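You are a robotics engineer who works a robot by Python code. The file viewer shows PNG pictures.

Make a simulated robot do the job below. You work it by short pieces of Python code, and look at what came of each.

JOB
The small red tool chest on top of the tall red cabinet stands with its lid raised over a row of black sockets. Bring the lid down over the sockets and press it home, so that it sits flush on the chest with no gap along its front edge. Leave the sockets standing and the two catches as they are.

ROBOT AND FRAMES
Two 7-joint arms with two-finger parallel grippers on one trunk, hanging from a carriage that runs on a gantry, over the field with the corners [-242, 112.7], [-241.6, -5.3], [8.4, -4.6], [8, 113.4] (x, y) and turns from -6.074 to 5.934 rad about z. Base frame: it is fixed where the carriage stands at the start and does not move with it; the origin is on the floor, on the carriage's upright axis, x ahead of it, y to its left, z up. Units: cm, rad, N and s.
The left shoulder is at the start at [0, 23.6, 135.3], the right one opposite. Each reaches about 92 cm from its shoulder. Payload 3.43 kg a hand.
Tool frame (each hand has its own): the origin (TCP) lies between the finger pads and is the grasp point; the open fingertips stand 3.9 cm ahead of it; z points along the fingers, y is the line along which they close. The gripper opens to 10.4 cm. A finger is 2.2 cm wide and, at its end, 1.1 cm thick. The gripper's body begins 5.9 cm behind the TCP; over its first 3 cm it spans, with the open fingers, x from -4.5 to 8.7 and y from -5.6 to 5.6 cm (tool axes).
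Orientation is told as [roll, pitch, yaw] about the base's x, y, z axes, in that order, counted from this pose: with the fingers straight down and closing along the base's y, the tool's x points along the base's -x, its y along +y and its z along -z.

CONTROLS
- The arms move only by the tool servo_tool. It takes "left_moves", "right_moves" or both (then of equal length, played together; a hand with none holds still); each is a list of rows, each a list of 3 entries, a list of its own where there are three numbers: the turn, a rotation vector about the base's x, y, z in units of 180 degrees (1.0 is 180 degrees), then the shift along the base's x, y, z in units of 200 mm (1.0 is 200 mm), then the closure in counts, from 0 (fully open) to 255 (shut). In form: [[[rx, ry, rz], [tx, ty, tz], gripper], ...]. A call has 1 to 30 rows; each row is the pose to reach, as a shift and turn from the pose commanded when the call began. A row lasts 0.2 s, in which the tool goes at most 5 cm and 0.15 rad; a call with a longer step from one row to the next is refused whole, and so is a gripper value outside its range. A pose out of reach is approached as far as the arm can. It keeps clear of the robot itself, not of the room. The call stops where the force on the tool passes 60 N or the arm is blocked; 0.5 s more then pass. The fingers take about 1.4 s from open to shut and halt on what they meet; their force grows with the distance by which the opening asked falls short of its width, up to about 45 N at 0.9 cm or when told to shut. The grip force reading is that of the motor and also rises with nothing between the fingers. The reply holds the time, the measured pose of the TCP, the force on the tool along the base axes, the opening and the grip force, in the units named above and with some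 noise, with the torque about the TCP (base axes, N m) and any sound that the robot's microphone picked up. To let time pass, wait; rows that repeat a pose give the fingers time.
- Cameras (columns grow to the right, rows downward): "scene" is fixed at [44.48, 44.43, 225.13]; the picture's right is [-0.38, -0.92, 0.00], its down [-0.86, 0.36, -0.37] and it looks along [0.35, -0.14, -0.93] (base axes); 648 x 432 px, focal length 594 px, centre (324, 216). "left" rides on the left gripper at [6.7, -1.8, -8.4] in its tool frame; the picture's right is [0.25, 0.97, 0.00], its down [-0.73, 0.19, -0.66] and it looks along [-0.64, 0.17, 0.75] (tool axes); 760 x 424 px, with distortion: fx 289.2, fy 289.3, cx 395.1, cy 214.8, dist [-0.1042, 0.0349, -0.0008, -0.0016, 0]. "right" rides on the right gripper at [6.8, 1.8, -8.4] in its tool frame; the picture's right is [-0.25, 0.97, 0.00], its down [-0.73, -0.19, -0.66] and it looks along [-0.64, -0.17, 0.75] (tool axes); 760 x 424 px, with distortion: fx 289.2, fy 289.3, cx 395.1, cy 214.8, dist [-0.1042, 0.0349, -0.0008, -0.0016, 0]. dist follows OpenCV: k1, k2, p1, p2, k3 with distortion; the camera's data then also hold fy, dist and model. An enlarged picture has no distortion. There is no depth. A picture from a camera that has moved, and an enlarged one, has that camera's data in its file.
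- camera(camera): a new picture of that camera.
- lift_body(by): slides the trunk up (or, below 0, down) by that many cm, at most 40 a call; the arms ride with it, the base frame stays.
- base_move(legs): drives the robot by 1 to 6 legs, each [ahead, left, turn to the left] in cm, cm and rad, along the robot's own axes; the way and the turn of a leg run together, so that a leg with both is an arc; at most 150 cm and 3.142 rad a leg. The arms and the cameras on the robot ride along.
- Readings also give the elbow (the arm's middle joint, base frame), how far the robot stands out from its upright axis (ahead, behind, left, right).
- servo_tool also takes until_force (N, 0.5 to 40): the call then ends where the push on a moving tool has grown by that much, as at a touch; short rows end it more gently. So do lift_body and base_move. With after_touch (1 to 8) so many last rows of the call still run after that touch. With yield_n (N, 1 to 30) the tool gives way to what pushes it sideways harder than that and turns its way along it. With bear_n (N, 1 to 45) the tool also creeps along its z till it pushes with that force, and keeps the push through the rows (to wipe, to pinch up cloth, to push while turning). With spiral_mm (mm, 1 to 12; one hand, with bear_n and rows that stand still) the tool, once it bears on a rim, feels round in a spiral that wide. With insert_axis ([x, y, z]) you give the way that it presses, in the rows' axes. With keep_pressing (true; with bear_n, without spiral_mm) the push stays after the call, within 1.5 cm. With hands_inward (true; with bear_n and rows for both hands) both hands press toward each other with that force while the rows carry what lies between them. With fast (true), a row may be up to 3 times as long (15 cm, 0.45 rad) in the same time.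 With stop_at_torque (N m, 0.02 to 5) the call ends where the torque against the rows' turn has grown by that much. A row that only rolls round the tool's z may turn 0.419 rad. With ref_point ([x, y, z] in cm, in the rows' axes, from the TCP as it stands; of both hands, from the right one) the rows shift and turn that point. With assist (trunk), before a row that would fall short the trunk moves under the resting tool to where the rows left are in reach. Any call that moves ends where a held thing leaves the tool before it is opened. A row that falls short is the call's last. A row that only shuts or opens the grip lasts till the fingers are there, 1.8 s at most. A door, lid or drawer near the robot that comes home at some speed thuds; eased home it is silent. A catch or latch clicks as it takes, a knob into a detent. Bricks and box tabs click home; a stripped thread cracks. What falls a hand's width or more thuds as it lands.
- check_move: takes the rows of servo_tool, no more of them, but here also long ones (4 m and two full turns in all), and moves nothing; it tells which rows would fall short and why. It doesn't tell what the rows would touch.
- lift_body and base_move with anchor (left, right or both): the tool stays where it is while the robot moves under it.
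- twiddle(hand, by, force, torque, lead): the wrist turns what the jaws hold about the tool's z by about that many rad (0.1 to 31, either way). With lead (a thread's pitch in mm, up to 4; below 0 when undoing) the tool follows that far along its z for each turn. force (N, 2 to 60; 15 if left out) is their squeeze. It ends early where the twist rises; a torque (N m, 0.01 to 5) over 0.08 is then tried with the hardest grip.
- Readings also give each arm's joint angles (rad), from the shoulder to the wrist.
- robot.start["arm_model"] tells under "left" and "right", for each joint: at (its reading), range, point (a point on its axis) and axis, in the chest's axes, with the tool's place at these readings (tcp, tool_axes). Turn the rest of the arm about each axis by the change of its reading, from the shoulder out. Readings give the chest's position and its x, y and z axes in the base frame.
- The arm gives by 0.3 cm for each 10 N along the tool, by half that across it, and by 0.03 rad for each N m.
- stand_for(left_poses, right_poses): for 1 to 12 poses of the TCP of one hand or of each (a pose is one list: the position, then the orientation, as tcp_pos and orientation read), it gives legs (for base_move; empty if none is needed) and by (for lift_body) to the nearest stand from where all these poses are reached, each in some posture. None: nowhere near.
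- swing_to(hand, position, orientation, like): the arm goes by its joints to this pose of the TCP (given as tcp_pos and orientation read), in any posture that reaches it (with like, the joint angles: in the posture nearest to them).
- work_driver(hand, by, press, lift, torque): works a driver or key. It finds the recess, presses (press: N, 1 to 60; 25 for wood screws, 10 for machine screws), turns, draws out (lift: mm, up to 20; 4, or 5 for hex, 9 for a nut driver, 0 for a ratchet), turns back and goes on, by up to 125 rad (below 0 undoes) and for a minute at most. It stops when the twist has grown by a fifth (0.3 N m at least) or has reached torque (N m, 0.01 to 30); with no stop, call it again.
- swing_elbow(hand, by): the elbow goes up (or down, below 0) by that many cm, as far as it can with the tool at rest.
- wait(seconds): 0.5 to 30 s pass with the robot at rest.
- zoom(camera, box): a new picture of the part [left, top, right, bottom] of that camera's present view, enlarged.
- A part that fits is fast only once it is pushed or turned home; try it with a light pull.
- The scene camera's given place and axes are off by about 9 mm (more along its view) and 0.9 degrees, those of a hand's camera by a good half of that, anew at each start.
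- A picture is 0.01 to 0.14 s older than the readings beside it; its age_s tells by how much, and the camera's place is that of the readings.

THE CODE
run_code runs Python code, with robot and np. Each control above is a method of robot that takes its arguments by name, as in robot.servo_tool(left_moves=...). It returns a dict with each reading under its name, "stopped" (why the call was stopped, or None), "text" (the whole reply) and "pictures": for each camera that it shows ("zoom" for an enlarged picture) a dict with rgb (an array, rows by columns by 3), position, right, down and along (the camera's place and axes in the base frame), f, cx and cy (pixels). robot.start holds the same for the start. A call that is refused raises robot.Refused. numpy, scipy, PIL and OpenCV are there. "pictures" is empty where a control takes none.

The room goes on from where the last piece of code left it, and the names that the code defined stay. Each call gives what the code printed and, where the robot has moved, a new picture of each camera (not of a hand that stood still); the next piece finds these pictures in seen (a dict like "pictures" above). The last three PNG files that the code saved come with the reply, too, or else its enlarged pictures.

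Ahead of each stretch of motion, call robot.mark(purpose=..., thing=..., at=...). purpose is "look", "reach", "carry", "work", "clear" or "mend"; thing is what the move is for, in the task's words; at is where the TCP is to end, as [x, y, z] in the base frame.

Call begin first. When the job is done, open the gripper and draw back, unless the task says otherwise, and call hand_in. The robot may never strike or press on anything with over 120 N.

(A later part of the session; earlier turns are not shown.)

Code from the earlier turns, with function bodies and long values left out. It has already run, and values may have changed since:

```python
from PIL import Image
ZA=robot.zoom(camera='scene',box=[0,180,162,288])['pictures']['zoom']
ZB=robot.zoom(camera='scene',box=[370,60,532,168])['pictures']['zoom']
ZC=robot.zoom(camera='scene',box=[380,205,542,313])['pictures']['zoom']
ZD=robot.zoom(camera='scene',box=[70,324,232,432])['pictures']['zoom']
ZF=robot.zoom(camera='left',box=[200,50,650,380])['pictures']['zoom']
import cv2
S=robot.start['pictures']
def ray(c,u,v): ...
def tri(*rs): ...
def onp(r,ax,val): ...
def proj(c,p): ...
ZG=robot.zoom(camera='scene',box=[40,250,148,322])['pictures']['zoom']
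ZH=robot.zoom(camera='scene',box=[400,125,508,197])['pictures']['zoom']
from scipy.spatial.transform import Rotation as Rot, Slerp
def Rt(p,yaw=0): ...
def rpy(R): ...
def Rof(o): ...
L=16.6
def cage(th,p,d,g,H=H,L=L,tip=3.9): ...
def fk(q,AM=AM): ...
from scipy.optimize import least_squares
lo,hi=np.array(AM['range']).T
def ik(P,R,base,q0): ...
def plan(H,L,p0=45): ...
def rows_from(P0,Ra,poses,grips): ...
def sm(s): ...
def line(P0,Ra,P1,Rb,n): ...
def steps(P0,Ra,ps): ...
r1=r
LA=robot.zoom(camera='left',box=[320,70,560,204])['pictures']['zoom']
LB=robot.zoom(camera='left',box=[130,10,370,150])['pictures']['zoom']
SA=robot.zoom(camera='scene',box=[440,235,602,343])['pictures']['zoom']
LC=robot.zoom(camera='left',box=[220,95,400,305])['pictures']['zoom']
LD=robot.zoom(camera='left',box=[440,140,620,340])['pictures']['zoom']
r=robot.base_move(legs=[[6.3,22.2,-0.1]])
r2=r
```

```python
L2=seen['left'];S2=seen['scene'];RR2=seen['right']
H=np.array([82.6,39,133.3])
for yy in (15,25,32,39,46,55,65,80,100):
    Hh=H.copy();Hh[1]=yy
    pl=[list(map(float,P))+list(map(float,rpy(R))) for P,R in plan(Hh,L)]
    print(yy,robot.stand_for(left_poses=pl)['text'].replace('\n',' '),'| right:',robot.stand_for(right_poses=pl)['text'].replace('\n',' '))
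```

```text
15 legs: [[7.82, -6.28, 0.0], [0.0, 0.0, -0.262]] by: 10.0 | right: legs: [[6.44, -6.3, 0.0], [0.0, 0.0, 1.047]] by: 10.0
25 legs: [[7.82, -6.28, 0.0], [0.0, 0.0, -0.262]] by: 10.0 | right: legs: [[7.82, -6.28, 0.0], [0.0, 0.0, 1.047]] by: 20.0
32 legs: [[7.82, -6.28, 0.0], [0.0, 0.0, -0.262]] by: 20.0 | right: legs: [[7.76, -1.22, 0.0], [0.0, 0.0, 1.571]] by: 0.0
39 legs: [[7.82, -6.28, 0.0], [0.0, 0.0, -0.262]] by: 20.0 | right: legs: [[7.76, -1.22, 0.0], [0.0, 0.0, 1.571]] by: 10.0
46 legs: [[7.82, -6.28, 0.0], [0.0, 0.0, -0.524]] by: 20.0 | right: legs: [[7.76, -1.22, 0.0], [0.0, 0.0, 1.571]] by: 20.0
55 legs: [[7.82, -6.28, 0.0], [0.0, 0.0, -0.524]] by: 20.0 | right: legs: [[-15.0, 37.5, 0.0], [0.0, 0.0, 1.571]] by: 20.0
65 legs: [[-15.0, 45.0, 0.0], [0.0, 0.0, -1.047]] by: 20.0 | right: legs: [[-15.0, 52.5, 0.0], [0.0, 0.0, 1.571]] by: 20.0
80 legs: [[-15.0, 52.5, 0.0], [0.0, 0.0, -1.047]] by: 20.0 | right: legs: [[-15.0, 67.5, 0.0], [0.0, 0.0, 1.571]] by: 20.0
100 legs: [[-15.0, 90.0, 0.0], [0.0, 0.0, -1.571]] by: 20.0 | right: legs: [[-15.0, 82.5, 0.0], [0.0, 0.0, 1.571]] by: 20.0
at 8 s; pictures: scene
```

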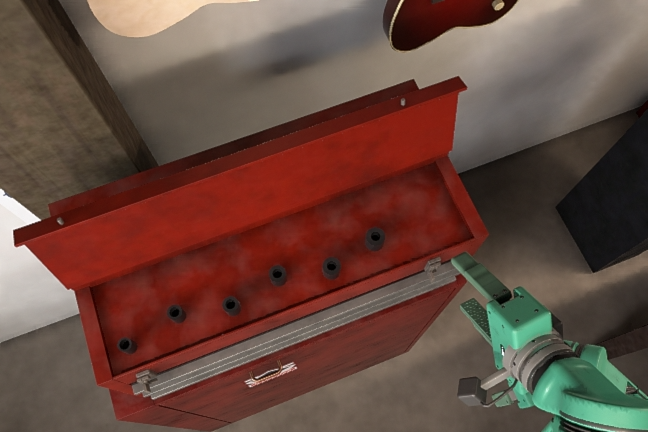

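```python
def Rty(p,w):  # pitch p, swung about the closing axis so that the fingers point w degrees to the left
    return Rt(p)@Rot.from_euler('y',np.radians(w)).as_matrix()
print(Rty(0,15)[:,2])
def cage(th,p,d,g,H=H,L=L,w=0,tip=3.9):
    t=np.radians(th);A=H+L*np.array([-np.cos(t),0,np.sin(t)])
    R=Rt(p);Rw=Rty(p,w)
    return A+d*R[:,2]-tip*Rw[:,2]-g/2*R[:,1],Rw
keys=[(105,45,2,6),(85,43,2,3.5),(60,35,2,3.2),(30,19,1.8,3.2),(7,4,1.4,3.2),(7,4,-2,3.2)]
for yy,w in ((22,0),(25,0),(25,8),(30,10),(30,15),(35,20)):
  for hd in (-0.0,-0.15,-0.3):
        q=np.array(r['left_joint angles']);m=9;es=0;qs=[]
        for k in keys:
            P,R=cage(*k,H=np.array([82.6,yy,133.3]),w=w)
            q,e=ik(P,R,(7.8,-1,135.7,hd),q);es=max(es,e);m=min(m,np.min(np.minimum(q-lo,hi-q)));qs.append(q.round(2))
        print(yy,w,hd,round(es,2),round(m,2),qs[0],qs[-2])
for nm,(u,v) in dict(s1=(375,236),s2=(332,266),s3=(277,273),s4=(231,304)).items():
    print(nm,onp(ray(S['scene'],u,v),2,132))
LE=robot.zoom(camera='left',box=[320,70,560,204])['pictures']['zoom']
LF=robot.zoom(camera='left',box=[130,0,400,160])['pictures']['zoom']
SB=robot.zoom(camera='scene',box=[430,235,592,343])['pictures']['zoom']
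```

```text
[0.96592583 0.25881905 0.        ]
22 0 -0.0 0.0 0.07 [-0.01  1.39  0.41  0.53  2.53  1.89  0.97] [-0.02 -0.08  0.55  2.05  2.79  1.2   1.25]
22 0 -0.15 0.0 0.07 [0.14 1.2  0.6  0.64 2.45 2.04 0.89] [ 0.14 -0.19  0.58  2.16  2.79  1.23  1.24]
22 0 -0.3 0.0 0.05 [0.31 1.05 0.75 0.74 2.38 2.18 0.8 ] [ 0.32 -0.28  0.57  2.28  2.81  1.26  1.21]
25 0 -0.0 0.02 0.0 [0.04 1.4  0.41 0.53 2.57 1.88 0.94] [0.07 0.21 0.06 2.31 2.86 1.28 1.17]
25 0 -0.15 0.02 0.0 [0.2  1.2  0.6  0.64 2.49 2.04 0.86] [0.24 0.15 0.03 2.44 2.86 1.33 1.15]
25 0 -0.3 0.49 0.0 [0.36 1.05 0.74 0.73 2.43 2.17 0.77] [ 0.41  0.1  -0.    2.57  2.86  1.38  1.13]
25 8 -0.0 0.0 0.25 [-0.02  1.4   0.41  0.53  2.39  1.88  0.99] [-0.03 -0.07  0.55  2.04  2.61  1.21  1.35]
25 8 -0.15 0.0 0.25 [0.14 1.2  0.61 0.63 2.31 2.03 0.89] [ 0.12 -0.19  0.59  2.14  2.61  1.24  1.33]
25 8 -0.3 0.0 0.19 [0.3  1.05 0.76 0.73 2.25 2.16 0.79] [ 0.3  -0.28  0.58  2.27  2.63  1.26  1.3 ]
30 10 -0.0 0.0 0.15 [0.05 1.4  0.4  0.52 2.41 1.86 0.95] [ 0.09 -0.07  0.55  2.03  2.71  1.2   1.29]
30 10 -0.15 0.0 0.14 [0.21 1.2  0.6  0.63 2.34 2.01 0.85] [ 0.25 -0.18  0.58  2.13  2.72  1.22  1.27]
30 10 -0.3 0.0 0.09 [0.38 1.05 0.75 0.72 2.28 2.14 0.76] [ 0.45 -0.27  0.58  2.25  2.76  1.25  1.23]
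30 15 -0.0 0.0 0.33 [0.01 1.4  0.4  0.51 2.3  1.85 0.98] [ 0.02 -0.06  0.55  2.02  2.53  1.21  1.38]
30 15 -0.15 0.0 0.32 [0.17 1.2  0.6  0.62 2.23 2.   0.88] [ 0.19 -0.17  0.59  2.12  2.54  1.23  1.36]
30 15 -0.3 0.0 0.21 [0.34 1.05 0.75 0.71 2.17 2.12 0.78] [ 0.37 -0.27  0.59  2.24  2.57  1.26  1.33]
35 20 -0.0 0.0 0.33 [0.06 1.42 0.37 0.5  2.27 1.81 0.98] [ 0.1  -0.04  0.55  1.99  2.52  1.2   1.39]
35 20 -0.15 0.0 0.31 [0.22 1.21 0.58 0.61 2.2  1.95 0.87] [ 0.27 -0.15  0.59  2.09  2.54  1.22  1.36]
35 20 -0.3 0.0 0.26 [0.39 1.05 0.74 0.7  2.15 2.07 0.77] [ 0.46 -0.25  0.6   2.2   2.59  1.24  1.32]
s1 [ 72.55  23.57 132.  ]
s2 [ 70.49  32.22 132.  ]
s3 [ 72.83  40.96 132.  ]
s4 [ 70.84  49.57 132.  ]
at 8 s; pictures: 052_zoom.png, 053_zoom.png, 054_zoom.png
```

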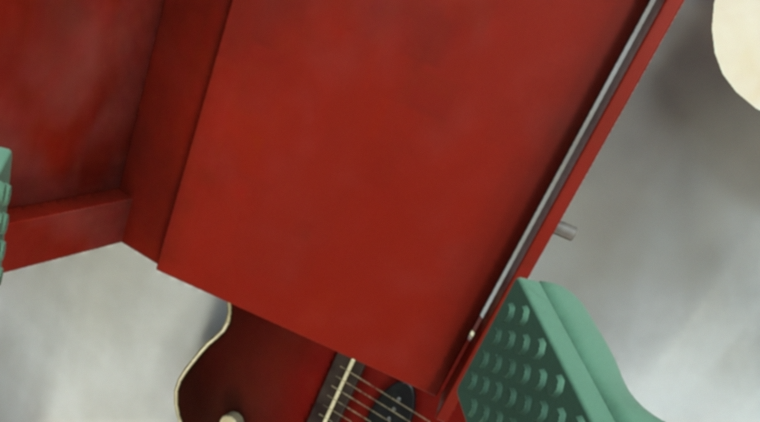

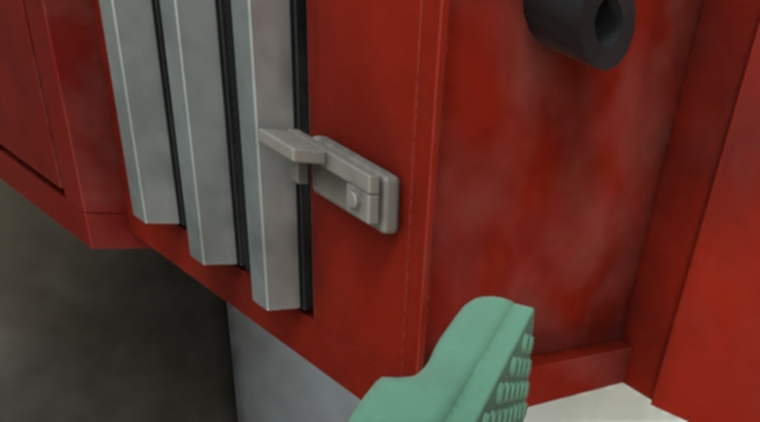

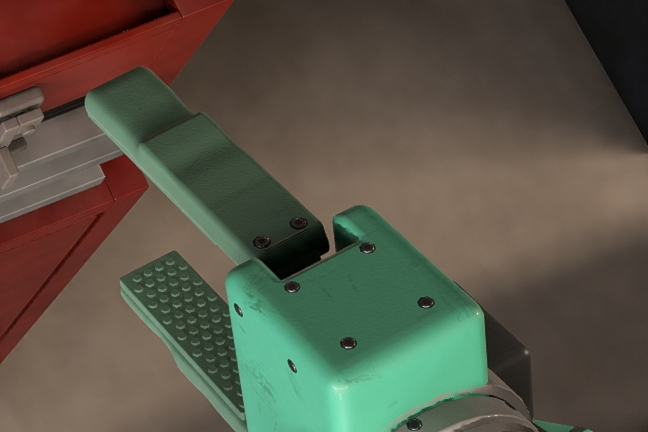

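```python
robot.mark(purpose='reach',thing='lid of the small red tool chest',at=[60.7,17.6,152])
r=robot.base_move(legs=[[6.9,-3.0,0]]);print(r['text']);r3=r
```

```text
t: 9.0
left_tcp_pos: [60.6, 17.48, 152.03]
left_orientation: [0.958, -0.003, -1.48]
left_wrist_force: [-0.1, -0.8, 0.0]
left_torque: [0.01, 0.01, 0.0]
left_width: 7.22
left_grip_force: 0.2
left_joint angles: [-0.178, 0.529, 1.257, 1.103, 1.899, 2.524, 0.642]
left_elbow: [30.16, 18.25, 128.89]
right_tcp_pos: [47.48, 3.95, 114.93]
right_orientation: [0.001, 0.001, -0.008]
right_wrist_force: [0.3, 0.8, 0.1]
right_torque: [0.02, 0.01, 0.02]
right_width: 10.4
right_grip_force: 0.1
right_joint angles: [-0.625, -0.133, 1.613, 0.583, 1.838, 2.869, 2.463]
right_elbow: [18.75, -16.03, 121.93]
trunk travel left (down, up): [-37.1, 26.9]
robot x, y, heading: [7.57, -0.97, -0.009]
stands out: [58.6, 9.9, 31.8, 33.5]
chest position: [7.5, -1.0, 135.7]
chest axes: [[1.0, -0.0071, 0.0002], [0.0071, 1.0, -0.0001], [-0.0002, 0.0001, 1.0]]
stops so far: 1
at 9 s; pictures: scene, right, left
```

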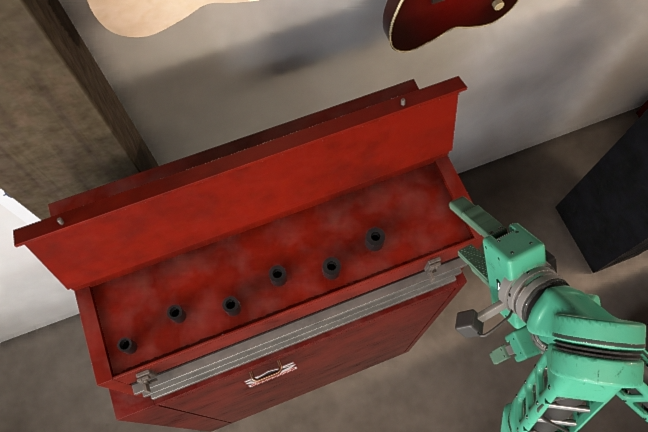

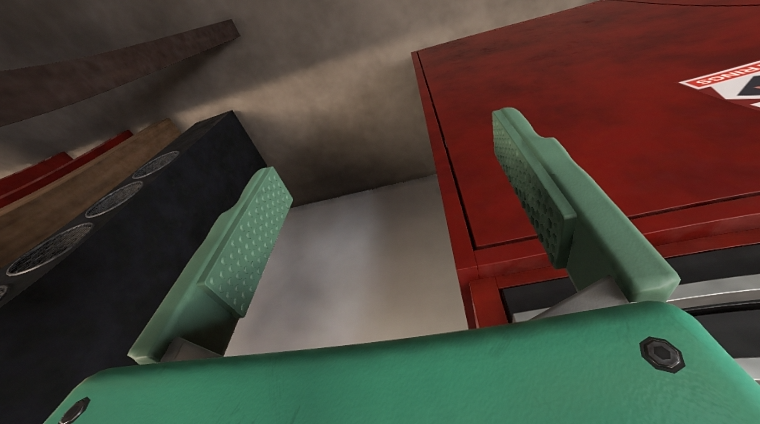

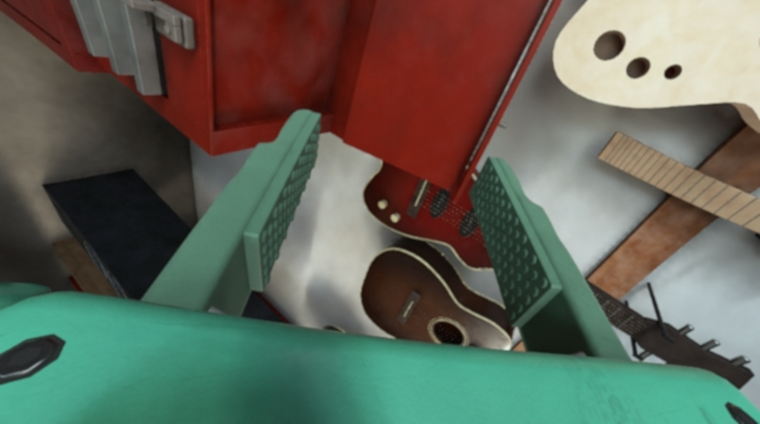

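```python
L3=seen['left'];S3=seen['scene'];RR3=seen['right']
LG=robot.zoom(camera='left',box=[310,90,540,220])['pictures']['zoom']
LH=robot.zoom(camera='left',box=[60,20,320,165])['pictures']['zoom']
SC=robot.zoom(camera='scene',box=[420,185,582,293])['pictures']['zoom']
```

```text
at 9 s; pictures: 057_zoom.png, 058_zoom.png, 059_zoom.png
```

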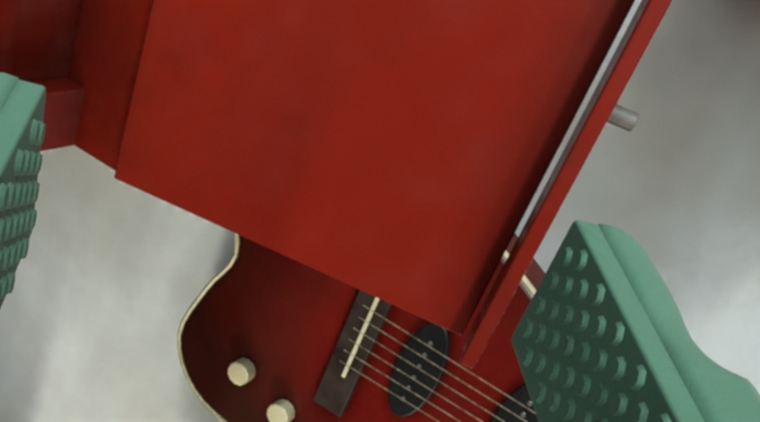

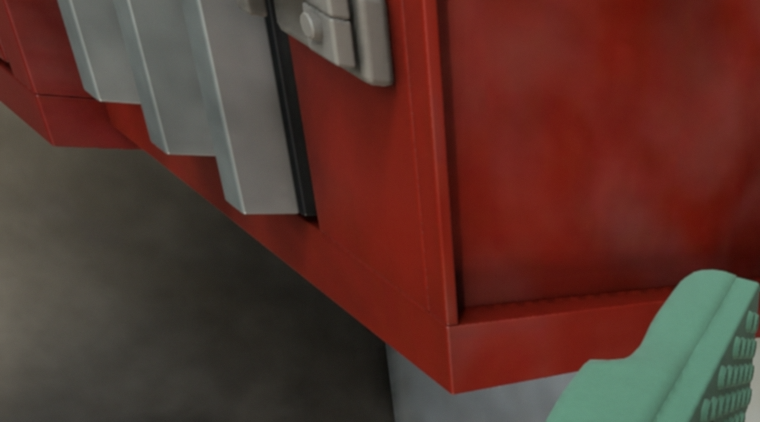

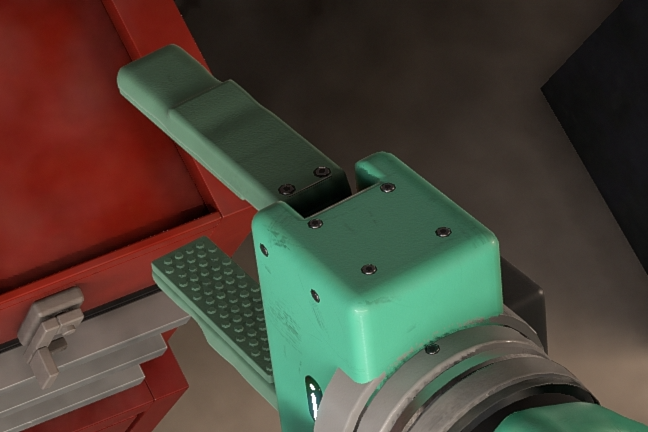

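```python
def adj(c,e):
    M=np.c_[c['right'],c['down'],c['along']]
    M2=M@Rot.from_rotvec(e[3:6]).as_matrix()
    d={k:v for k,v in c.items() if k!='rgb'}
    d['position']=c['position']+M@e[:3];d['right'],d['down'],d['along']=M2.T
    return d
def toolpt(rr,p): return np.array(rr['left_tcp_pos'])+Rof(rr['left_orientation'])@np.array(p)
names=['x0','y0','z0','yaw','W','D','bx','bz','th','Ln','t','lip','tip','px','py','pz','sw','ux','uy','uz1','uz2','uz3','cx','cy','cz']
g0=np.array([66,5.5,130.5,-0.01,68,16.3,15.7,2.7,np.radians(105),16.5,.55,2.66,4.3,18.5,10.5,20.7,2.5,-1.5,2.5,-10,-15.5,-21,-1.5,-2,-29])
def geom(g):
    G=dict(zip(names,g));O=np.array([G['x0'],G['y0'],G['z0']]);Rz=Rot.from_euler('z',G['yaw']).as_matrix()
    T=lambda x,y,z:O+Rz@np.array([x,y,z])
    th=G['th'];rv=np.array([-np.cos(th),np.sin(th)]);nv=np.array([np.sin(th),np.cos(th)])
    def Ld(r_,n_,y):
        p=np.array([G['bx'],G['bz']])+r_*rv+n_*nv;return T(p[0],y,p[1])
    W=G['W'];P={}
    for s,y in(('R',0),('L',W)):
        P['F'+s]=T(0,y,0);P['B'+s]=T(G['D'],y,0);P['pb'+s]=Ld(0,0,y)
        P['A'+s]=Ld(G['Ln'],G['t'],y);P['Bo'+s]=Ld(G['Ln'],G['t']-G['lip'],y);P['Bi'+s]=Ld(G['Ln']-G['t'],G['t']-G['lip'],y);P['in'+s]=Ld(G['Ln']-G['t'],0,y)
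    P['peg']=T(G['px'],G['py'],G['pz']);P['BRi']=T(G['D'],G['sw'],0);P['FRi']=T(0,G['sw'],0)
    for i in (1,2,3):P['u%d'%i]=T(G['ux'],G['uy'],G['uz%d'%i])
    P['cab']=T(G['cx'],G['cy'],G['cz'])
    return G,P
sobs=[('FR',ZC,436,117),('FRi',ZC,383,137),('FL',ZD,108,245),('BR',ZH,287,181),('BRi',ZH,213,209),('BL',ZG,206,246),('pbR',ZH,314,153),('pbL',ZG,166,240),
('AR',ZB,354,63),('BoR',ZB,389,107),('BiR',ZB,388,119),('AL',ZA,52,200),('BoL',ZA,56,262),('BiL',ZA,64,270),('peg',ZB,133,158),('u1',ZC,351,236),('u2',ZC,327,267),('u3',ZC,305,296),('cab',ZC,349,305)]
lobs=[('peg',LA,595,200),('pbR',LA,171,241),('BR',LA,135,215),('BRi',LA,146,171),('cab',LB,104,222),('u1',LB,308,285),('u2',LB,235,235),('u3',LB,168,189),
('peg',LE,574,233),('pbR',LE,157,268),('BR',LE,122,241),('BRi',LE,132,197),('cab',LF,90,248),('u1',LF,268,310),('u2',LF,205,264),('u3',LF,146,222),
('peg',LG,635,122),('pbR',LG,115,178),('BR',LG,75,145),('BRi',LG,84,88),('BoR',LG,473,368),('BiR',LG,461,362),('FR',LH,453,394),('FRi',LH,447,327),('cab',LH,53,146),('u1',LH,245,213),('u2',LH,168,153),('u3',LH,101,100)]
def tipobs(tip):
    w0=10.43/2;w=7.22/2;st=robot.start
    l=[(toolpt(st,[1.1,-w0,3.9]),ZF,207,71),(toolpt(st,[1.1,w0,3.9]),ZF,484,143),(toolpt(st,[-1.1,w0,3.9]),ZF,460,183),
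       (toolpt(r1,[1.1,-w,tip]),LC,405,43),(toolpt(r1,[1.1,w,tip]),LD,284,40),(toolpt(r1,[-1.1,w,tip]),LD,244,115),
       (toolpt(r3,[1.1,-w,tip]),LG,45,86),(toolpt(r3,[1.1,w,tip]),LG,577,221),(toolpt(r3,[-1.1,w,tip]),LG,512,341)]
    s=[(toolpt(r1,[1.1,-w,tip]),SA,135,283),(toolpt(r1,[-1.1,-w,tip]),SA,189,253),(toolpt(r2,[1.1,-w,tip]),SB,121,279),(toolpt(r2,[-1.1,-w,tip]),SB,175,250),(toolpt(r3,[1.1,-w,tip]),SC,152,263),(toolpt(r3,[-1.1,-w,tip]),SC,205,236)]
    return l,s
def resid(x):
    es,el=x[:6],x[6:12];G,P=geom(x[12:]);o=[]
    for n_,c,u,v in sobs:o+=list((proj(adj(c,es),P[n_])-[u,v])/c['f']/0.0007)
    for n_,c,u,v in lobs:o+=list((proj(adj(c,el),P[n_])-[u,v])/c['f']/0.002)
    l,s=tipobs(G['tip'])
    for p,c,u,v in l:o+=list((proj(adj(c,el),p)-[u,v])/c['f']/0.006)
    for p,c,u,v in s:o+=list((proj(adj(c,es),p)-[u,v])/c['f']/0.0015)
    o+=list(es[:3]/[.6,.6,1.2])+list(es[3:]/0.01)+list(el[:3]/[.35,.35,.6])+list(el[3:]/0.006)
    return np.array(o)
sol=least_squares(resid,np.r_[np.zeros(12),g0],loss='soft_l1')
sd=np.sqrt(np.diag(np.linalg.inv(sol.jac.T@sol.jac)))
ES,EL=sol.x[:6],sol.x[6:12];G,PP=geom(sol.x[12:])
print(ES.round(3),EL.round(3),np.sqrt(np.mean(sol.fun**2)),np.abs(sol.fun).max())
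for n_,v,s in zip(names,sol.x[12:],sd[12:]):print(n_,round(v,3),'+-',round(s,3))
print(np.degrees(G['th']))
for k,v in PP.items():print(k,v.round(2))
```

```text
[ 0.192  0.029  0.805 -0.013 -0.011 -0.007] [-0.181  0.128  0.877 -0.003 -0.006  0.003] 0.5579692527255611 1.8081697405139028
x0 65.213 +- 0.143
y0 7.084 +- 0.137
z0 131.033 +- 0.212
yaw -0.01 +- 0.004
W 66.586 +- 0.582
D 15.76 +- 0.14
bx 15.19 +- 0.145
bz 2.855 +- 0.083
th 1.836 +- 0.009
Ln 16.165 +- 0.148
t 0.519 +- 0.058
lip 2.704 +- 0.081
tip 3.19 +- 0.135
px 18.51 +- 0.206
py 9.813 +- 0.089
pz 19.626 +- 0.154
sw 2.42 +- 0.047
ux -1.831 +- 0.115
uy 2.878 +- 0.13
uz1 -7.914 +- 0.214
uz2 -13.07 +- 0.221
uz3 -18.232 +- 0.236
cx -1.979 +- 0.178
cy -1.034 +- 0.212
cz -24.861 +- 0.51
105.19067219265489
FR [ 65.21   7.08 131.03]
BR [ 80.97   6.93 131.03]
pbR [ 80.4    6.94 133.89]
AR [ 85.14   6.89 149.35]
BoR [ 82.53   6.92 150.06]
BiR [ 82.39   6.92 149.56]
inR [ 84.5    6.9  148.99]
FL [ 65.86  73.67 131.03]
BL [ 81.62  73.51 131.03]
pbL [ 81.05  73.52 133.89]
AL [ 85.78  73.47 149.35]
BoL [ 83.18  73.5  150.06]
BiL [ 83.04  73.5  149.56]
inL [ 85.15  73.48 148.99]
peg [ 83.82  16.72 150.66]
BRi [ 81.     9.35 131.03]
FRi [ 65.24   9.5  131.03]
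u1 [ 63.41   9.98 123.12]
u2 [ 63.41   9.98 117.96]
u3 [ 63.41   9.98 112.8 ]
cab [ 63.22   6.07 106.17]
at 9 s; pictures: none, as the robot has not moved
```

```python
def intool(rr,c,u,v,ax,val):
    o,d=ray(adj(c,EL),u,v);R=Rof(rr['left_orientation']);o=R.T@(o-np.array(rr['left_tcp_pos']));d=R.T@d
    return onp((o,d),ax,val)
st=robot.start
for a in [(st,ZF,207,71,1,-5.215),(st,ZF,484,143,1,5.215),(st,ZF,460,183,1,5.215),(st,ZF,96,196,1,-5.215),(st,ZF,112,268,1,-5.215),(st,ZF,580,290,1,5.215),
          (r1,LC,405,43,1,-3.61),(r1,LD,284,40,1,3.61),(r1,LD,244,115,1,3.61),(r1,LC,284,281,1,-3.61),(r1,LC,292,391,1,-3.61),(r1,LD,418,303,1,3.61),(r1,LD,333,381,1,3.61)]:
    print(intool(*a))
robot.zoom(camera='scene',box=[460,300,568,372])
```

```text
[ 1.2  -5.22  3.76]
[1.04 5.22 3.83]
[-0.94  5.22  3.8 ]
[ 1.34 -5.22 -3.06]
[-0.63 -5.22 -3.18]
[ 1.14  5.22 -3.07]
[ 1.33 -3.61  2.88]
[1.   3.61 3.4 ]
[-1.13  3.61  3.41]
[ 1.24 -3.61 -3.49]
[-0.81 -3.61 -3.54]
[ 1.1   3.61 -3.44]
[-1.01  3.61 -3.43]
at 9 s; pictures: 060_zoom.png
```

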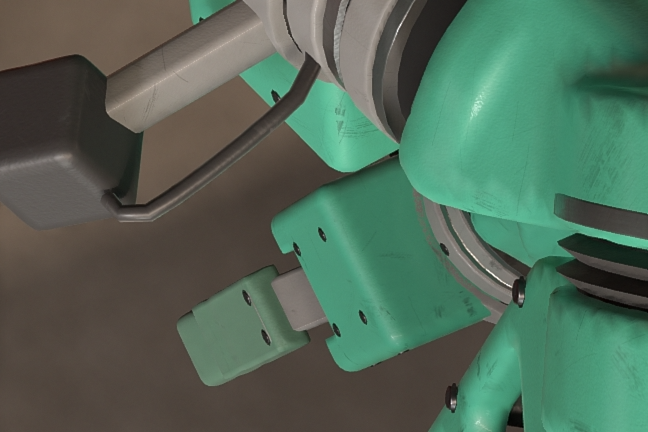

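```python
H=np.array([81.2,28,133.8]);L=16.1;WY=10
tipz=lambda w:3.9-0.135*(10.43-w)
cnt=lambda w:float(np.clip((10.43-w)/(10.43-7.22)*80,0,255))
def cage2(th,p,d,g,up=0):
    P,R=cage(th,p,d,g,H=H,L=L,w=WY,tip=tipz(g));return P+up*R[:,1],R
def bez(pts,s):
    pts=[np.array(p,float) for p in pts]
    while len(pts)>1:pts=[a+(b-a)*s for a,b in zip(pts,pts[1:])]
    return pts[0]
Pc=np.array(r3['left_tcp_pos']);Rc=Rof(r3['left_orientation'])
Pg,Rg=cage2(105,49,2.1,6.8,up=0.9);print(Pg)
n=14;ss=[sm((i+1)/n) for i in range(n)];sl=Slerp([0,1],Rot.from_matrix([Rc,Rg]))
ps=[(bez([Pc,Pc+[7,5,3],Pg-8*Rg[:,2],Pg],s),sl(min(1,s*1.15)).as_matrix()) for s in ss]
for p,R in ps:print(p.round(1),(p+3.4*R[:,2]+3.4*R[:,1]).round(1),(p+3.4*R[:,2]-3.4*R[:,1]).round(1))
print(steps(Pc,Rc,ps))
rows=rows_from(Pc,Rc,ps,[cnt(6.8)]*n)
c=robot.check_move(left_moves=rows);print(c['text'])
# whole arc, checked only
arc=[cage2(*k) for k in [(95,48,2.1,4.2),(85,45,2,3.5),(60,34,2,3.3),(30,18,1.8,3.3),(7,4,1.4,3.3),(7,4,-2,3.3)]]
c2=robot.check_move(left_moves=rows+rows_from(Pc,Rc,arc,[170]*6));print(c2['text'])
if 'every row' in c['text'] and 'every row' in c2['text']:
    robot.mark(purpose='reach',thing='lid of the small red tool chest',at=list(map(float,Pg)))
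    r=robot.servo_tool(left_moves=rows);print(r['text']);r4=r;Pc,Rc=Pg,Rg
```

```text
[ 82.65479516  27.4078684  148.66079246]
[ 60.9  17.7 152.2] [ 65.6  18.1 153. ] [ 61.7  17.8 147.4]
[ 61.8  18.3 152.5] [ 66.5  18.7 153.3] [ 62.5  18.4 147.7]
[ 63.2  19.2 152.9] [ 67.9  19.6 153.6] [ 63.9  19.3 148.2]
[ 65.   20.3 153.4] [ 69.8  20.7 154. ] [ 65.6  20.5 148.6]
[ 67.3  21.5 153.7] [ 72.   21.9 154.2] [ 67.7  21.7 148.9]
[ 69.7  22.7 153.9] [ 74.5  23.2 154.2] [ 70.   23.  149.1]
[ 72.3  23.8 153.7] [ 77.1  24.3 153.9] [ 72.5  24.2 148.9]
[ 74.8  24.8 153.2] [ 79.6  25.3 153.3] [ 74.8  25.2 148.5]
[ 77.1  25.7 152.5] [ 81.9  26.2 152.4] [ 77.   26.2 147.7]
[ 79.1  26.3 151.6] [ 83.9  26.9 151.4] [ 78.8  26.9 146.8]
[ 80.6  26.8 150.5] [ 85.4  27.4 150.2] [ 80.3  27.4 145.8]
[ 81.8  27.2 149.6] [ 86.5  27.7 149.3] [ 81.4  27.7 144.8]
[ 82.4  27.3 148.9] [ 87.2  27.9 148.6] [ 82.1  27.9 144.2]
[ 82.7  27.4 148.7] [ 87.4  28.  148.4] [ 82.3  28.  143.9]
(np.float64(2.814817114692104), 0.03339280131872985)
every row is in reach
every row is in reach
t: 12.2
left_tcp_pos: [82.68, 27.33, 148.65]
left_orientation: [0.724, 0.138, -1.455]
left_wrist_force: [0.0, 0.8, -0.1]
left_torque: [0.02, 0.03, 0.03]
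left_width: 6.68
left_grip_force: 0.1
left_joint angles: [0.023, 1.489, 0.349, 0.463, 2.349, 1.927, 0.932]
left_elbow: [38.32, 22.97, 142.25]
right_tcp_pos: [47.5, 3.95, 114.92]
right_orientation: [0.001, 0.001, -0.008]
right_wrist_force: [-0.4, -0.2, 0.8]
right_torque: [0.04, 0.0, 0.0]
right_width: 10.4
right_grip_force: 0.1
right_joint angles: [-0.625, -0.133, 1.613, 0.583, 1.838, 2.869, 2.463]
right_elbow: [18.93, -16.29, 121.81]
left joints allow a turn about the tool's z of: [4.014, -2.094]
trunk travel left (down, up): [-37.1, 26.9]
robot x, y, heading: [7.61, -0.99, -0.009]
stands out: [80.7, 9.9, 36.6, 33.5]
chest position: [7.52, -1.01, 135.7]
chest axes: [[1.0, -0.007, 0.0], [0.007, 1.0, 0.0], [0.0, 0.0, 1.0]]
stops so far: 1
at 12 s; pictures: scene, left
```

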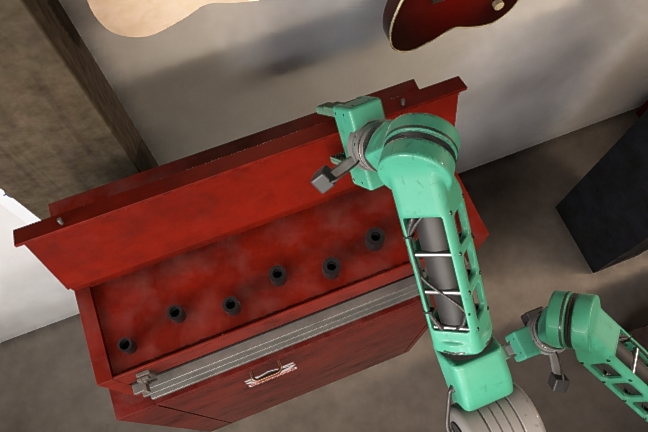

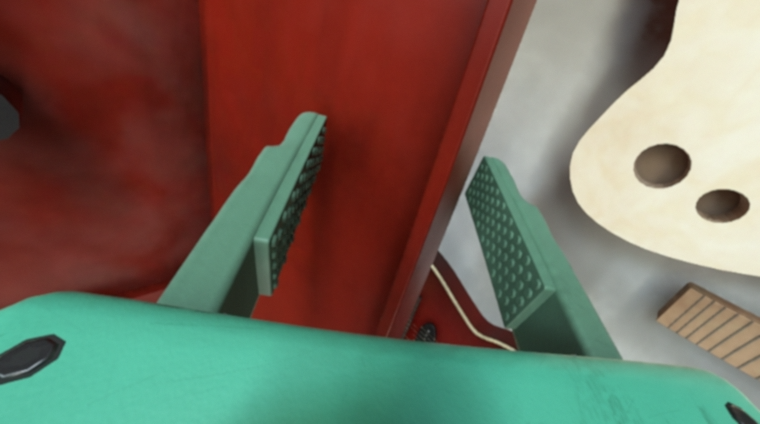

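```python
L4=seen['left']
def overlay(c,e,segs,name,sc=2):
    im=cv2.resize(np.ascontiguousarray(c['rgb']),None,fx=sc,fy=sc,interpolation=cv2.INTER_CUBIC);ca=adj(c,e)
    for a,b,col in segs:
        for s in np.linspace(0,1,120):
            p=a+(b-a)*s;q=p-ca['position']
            if q@ca['along']<0.5*np.linalg.norm(q):continue
            u=proj(ca,p)*sc
            cv2.circle(im,(int(round(u[0])),int(round(u[1]))),1,col,-1)
    Image.fromarray(im).save(name)
overlay(L4,EL,[(PP['AR'],PP['AL'],(0,255,255)),(PP['BoR'],PP['BoL'],(255,255,0)),(PP['BiR'],PP['BiL'],(0,255,0)),(PP['pbR'],PP['pbL'],(255,255,255))],'ov.png')
```

```text
at 12 s; pictures: ov.png
```

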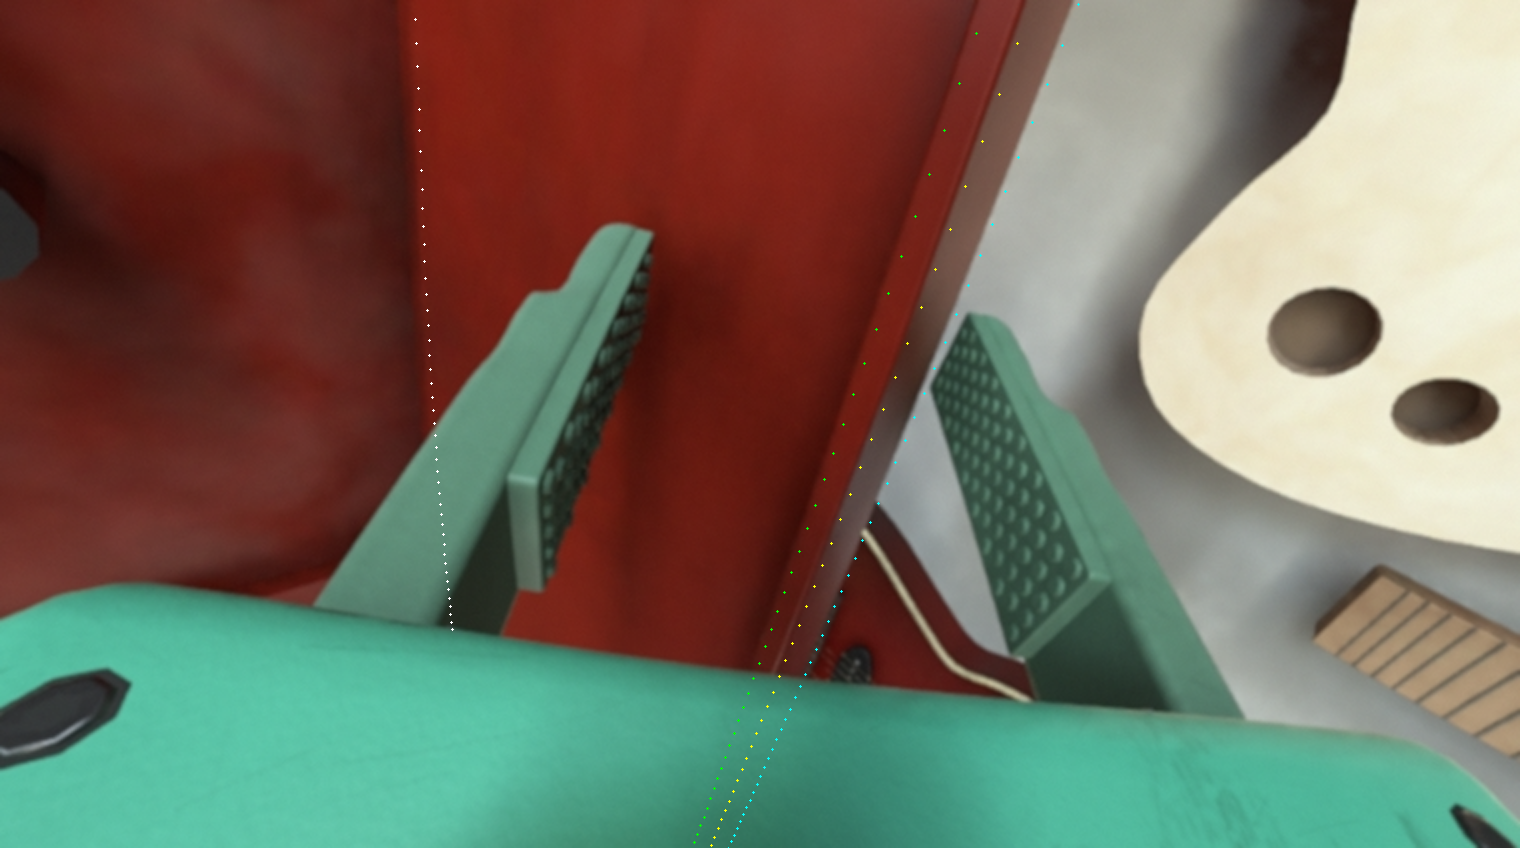

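```python
cnt=lambda w:float(np.clip((1-w/10.43)*255,0,255))
n=28;TH_END=13
ths=[105,105]+[105+(TH_END-105)*sm((i+1)/(n-2)) for i in range(n-2)]
gs=np.interp(range(n),[0,1,2,3,5,7,9,n-1],[6.7,6.2,5.6,5.0,4.2,3.5,3.25,3.25])
ups=np.interp(range(n),[0,1,2,3,n-1],[0.85,0.6,0.3,0,0])
pit=lambda th:float(np.interp(th,[5,13,30,60,85,105],[3,7,18,35,46,49]))
dd=lambda th:float(np.interp(th,[5,13,60,105],[1.6,1.7,2.1,2.1]))
ps=[cage2(th,pit(th),dd(th),g,u) for th,g,u in zip(ths,gs,ups)]
gr=[cnt(g) for g in list(gs[1:])+[gs[-1]]]
for th,g,(p,R) in zip(ths,gs,ps):
    a=np.radians(th-pit(th));print(round(th,1),round(g,2),'need',round((dd(th)+.2)*np.tan(a)+.55/np.cos(a),2),p.round(2))
print(steps(Pc,Rc,ps))
rows=rows_from(Pc,Rc,ps,gr)
c=robot.check_move(left_moves=rows);print(c['text'])
if 'every row' in c['text']:
    robot.mark(purpose='work',thing='lid of the small red tool chest',at=list(map(float,ps[-1][0])))
    r=robot.servo_tool(left_moves=rows);print(r['text']);r5=r;Pc,Rc=ps[-1]
```

```text
105 6.7 need 4.39 [ 82.66  27.41 148.65]
105 6.2 need 4.39 [ 82.71  27.42 148.6 ]
104.6 5.6 need 4.34 [ 82.65  27.44 148.57]
103.5 5.0 need 4.2 [ 82.39  27.45 148.58]
101.6 4.6 need 3.98 [ 82.08  27.46 148.77]
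99.1 4.2 need 3.72 [ 81.58  27.47 148.97]
96.1 3.85 need 3.42 [ 80.91  27.48 149.15]
92.6 3.5 need 3.12 [ 80.08  27.49 149.29]
88.6 3.38 need 2.82 [ 79.03  27.49 149.32]
84.2 3.25 need 2.54 [ 77.87  27.49 149.24]
79.6 3.25 need 2.35 [ 76.59  27.49 149.  ]
74.6 3.25 need 2.16 [ 75.27  27.49 148.63]
69.5 3.25 need 1.98 [ 73.93  27.49 148.12]
64.3 3.25 need 1.81 [ 72.61  27.49 147.48]
59.0 3.25 need 1.65 [ 71.33  27.49 146.71]
53.7 3.25 need 1.51 [ 70.11  27.49 145.83]
48.5 3.25 need 1.39 [ 68.97  27.49 144.85]
43.4 3.25 need 1.27 [ 67.96  27.49 143.79]
38.4 3.25 need 1.16 [ 67.07  27.49 142.69]
33.8 3.25 need 1.07 [ 66.31  27.49 141.57]
29.4 3.25 need 0.99 [ 65.69  27.49 140.48]
25.4 3.25 need 0.93 [ 65.2   27.49 139.43]
21.9 3.25 need 0.87 [ 64.82  27.49 138.47]
18.9 3.25 need 0.83 [ 64.54  27.49 137.62]
16.4 3.25 need 0.8 [ 64.35  27.49 136.92]
14.5 3.25 need 0.77 [ 64.23  27.49 136.4 ]
13.4 3.25 need 0.76 [ 64.16  27.49 136.07]
13.0 3.25 need 0.75 [ 64.14  27.49 135.95]
(np.float64(1.5122981077768907), 0.05239059493097707)
every row is in reach
t: 18.6
left_tcp_pos: [64.49, 27.44, 135.84]
left_orientation: [1.448, 0.018, -1.397]
left_wrist_force: [3.2, -0.7, -7.9]
left_torque: [0.06, 0.0, 0.04]
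left_width: 3.23
left_grip_force: 4.6
left_joint angles: [0.042, -0.016, 0.648, 1.943, 2.611, 1.333, 1.262]
left_elbow: [19.95, 22.97, 108.78]
right_tcp_pos: [47.47, 3.91, 114.91]
right_orientation: [0.001, 0.001, -0.008]
right_wrist_force: [-0.2, -0.2, -0.8]
right_torque: [0.01, 0.01, 0.0]
right_width: 10.4
right_grip_force: 0.0
right_joint angles: [-0.625, -0.133, 1.613, 0.583, 1.838, 2.871, 2.463]
right_elbow: [19.03, -16.49, 122.03]
left joints allow a turn about the tool's z of: [4.363, -1.745]
trunk travel left (down, up): [-37.1, 26.9]
robot x, y, heading: [7.61, -0.99, -0.009]
stands out: [59.7, 9.9, 36.6, 33.5]
chest position: [7.5, -1.03, 135.7]
chest axes: [[1.0, -0.0072, -0.0002], [0.0072, 1.0, -0.0002], [0.0002, 0.0002, 1.0]]
stops so far: 1
at 19 s; pictures: scene, left
```

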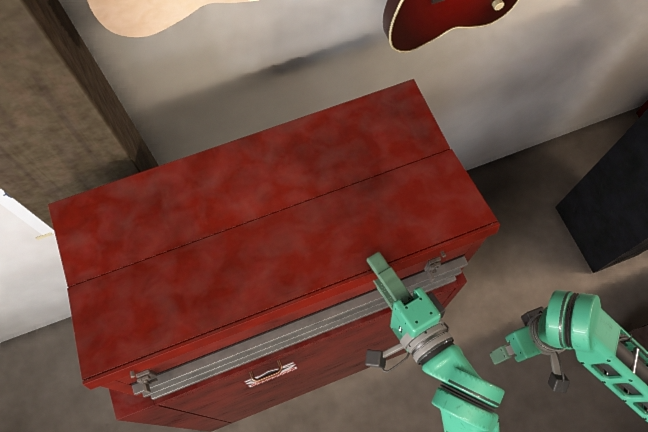

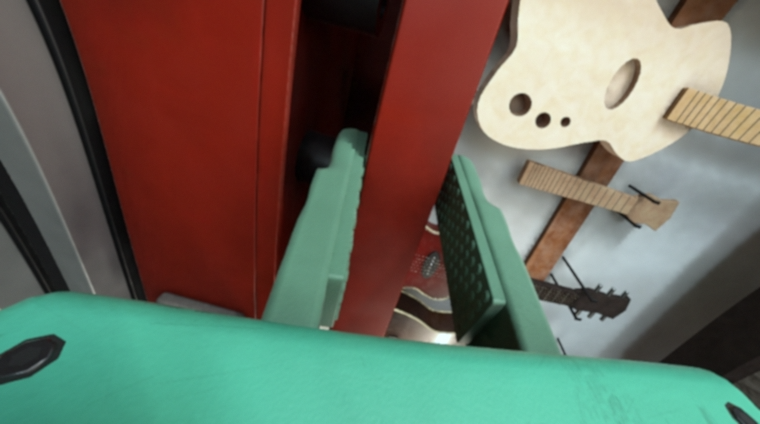

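```python
L5=seen['left'];S5=seen['scene']
LI=robot.zoom(camera='left',box=[200,80,560,340])['pictures']['zoom']
SD=robot.zoom(camera='scene',box=[400,140,562,290])['pictures']['zoom']
SE=robot.zoom(camera='scene',box=[20,275,220,410])['pictures']['zoom']
def lidline(th,r_,n_):
    t=np.radians(th);p=H+r_*np.array([-np.cos(t),0,np.sin(t)])+n_*np.array([np.sin(t),0,np.cos(t)])
    return p+np.array([-.2,-21,0]),p+np.array([.45,45.6,0])
th=13-np.degrees(0.6/16.1)
segs=[(*lidline(th,L,0),(0,255,255)),(*lidline(th,L,-2.7),(255,255,0)),(PP['FR'],PP['FL'],(255,255,255))]
overlay(LI,EL,segs,'ov.png');overlay(SD,ES,segs+[(*lidline(th,0,0),(0,255,0))],'ov2.png');overlay(SE,ES,segs+[(*lidline(th,0,0),(0,255,0))],'ov3.png')
# finger profile on its near side face
for u,v in [(405,43),(385,36),(365,35),(348,46),(322,88),(305,99),(283,101),(240,160),(180,235),(35,418)]:
    print(intool(r1,LC,u,v,0,1.1)+[0,3.61,0])
```

```text
[ 1.1  -0.09  3.4 ]
[ 1.1  -0.51  3.5 ]
[ 1.1  -0.86  3.32]
[ 1.1  -1.01  2.67]
[ 1.1  -0.95  0.92]
[ 1.1  -1.08  0.46]
[ 1.1  -1.34  0.26]
[ 1.1  -1.3  -1.41]
[ 1.1  -1.32 -2.96]
[ 1.1  -1.33 -5.26]
at 19 s; pictures: ov.png, ov2.png, ov3.png
```

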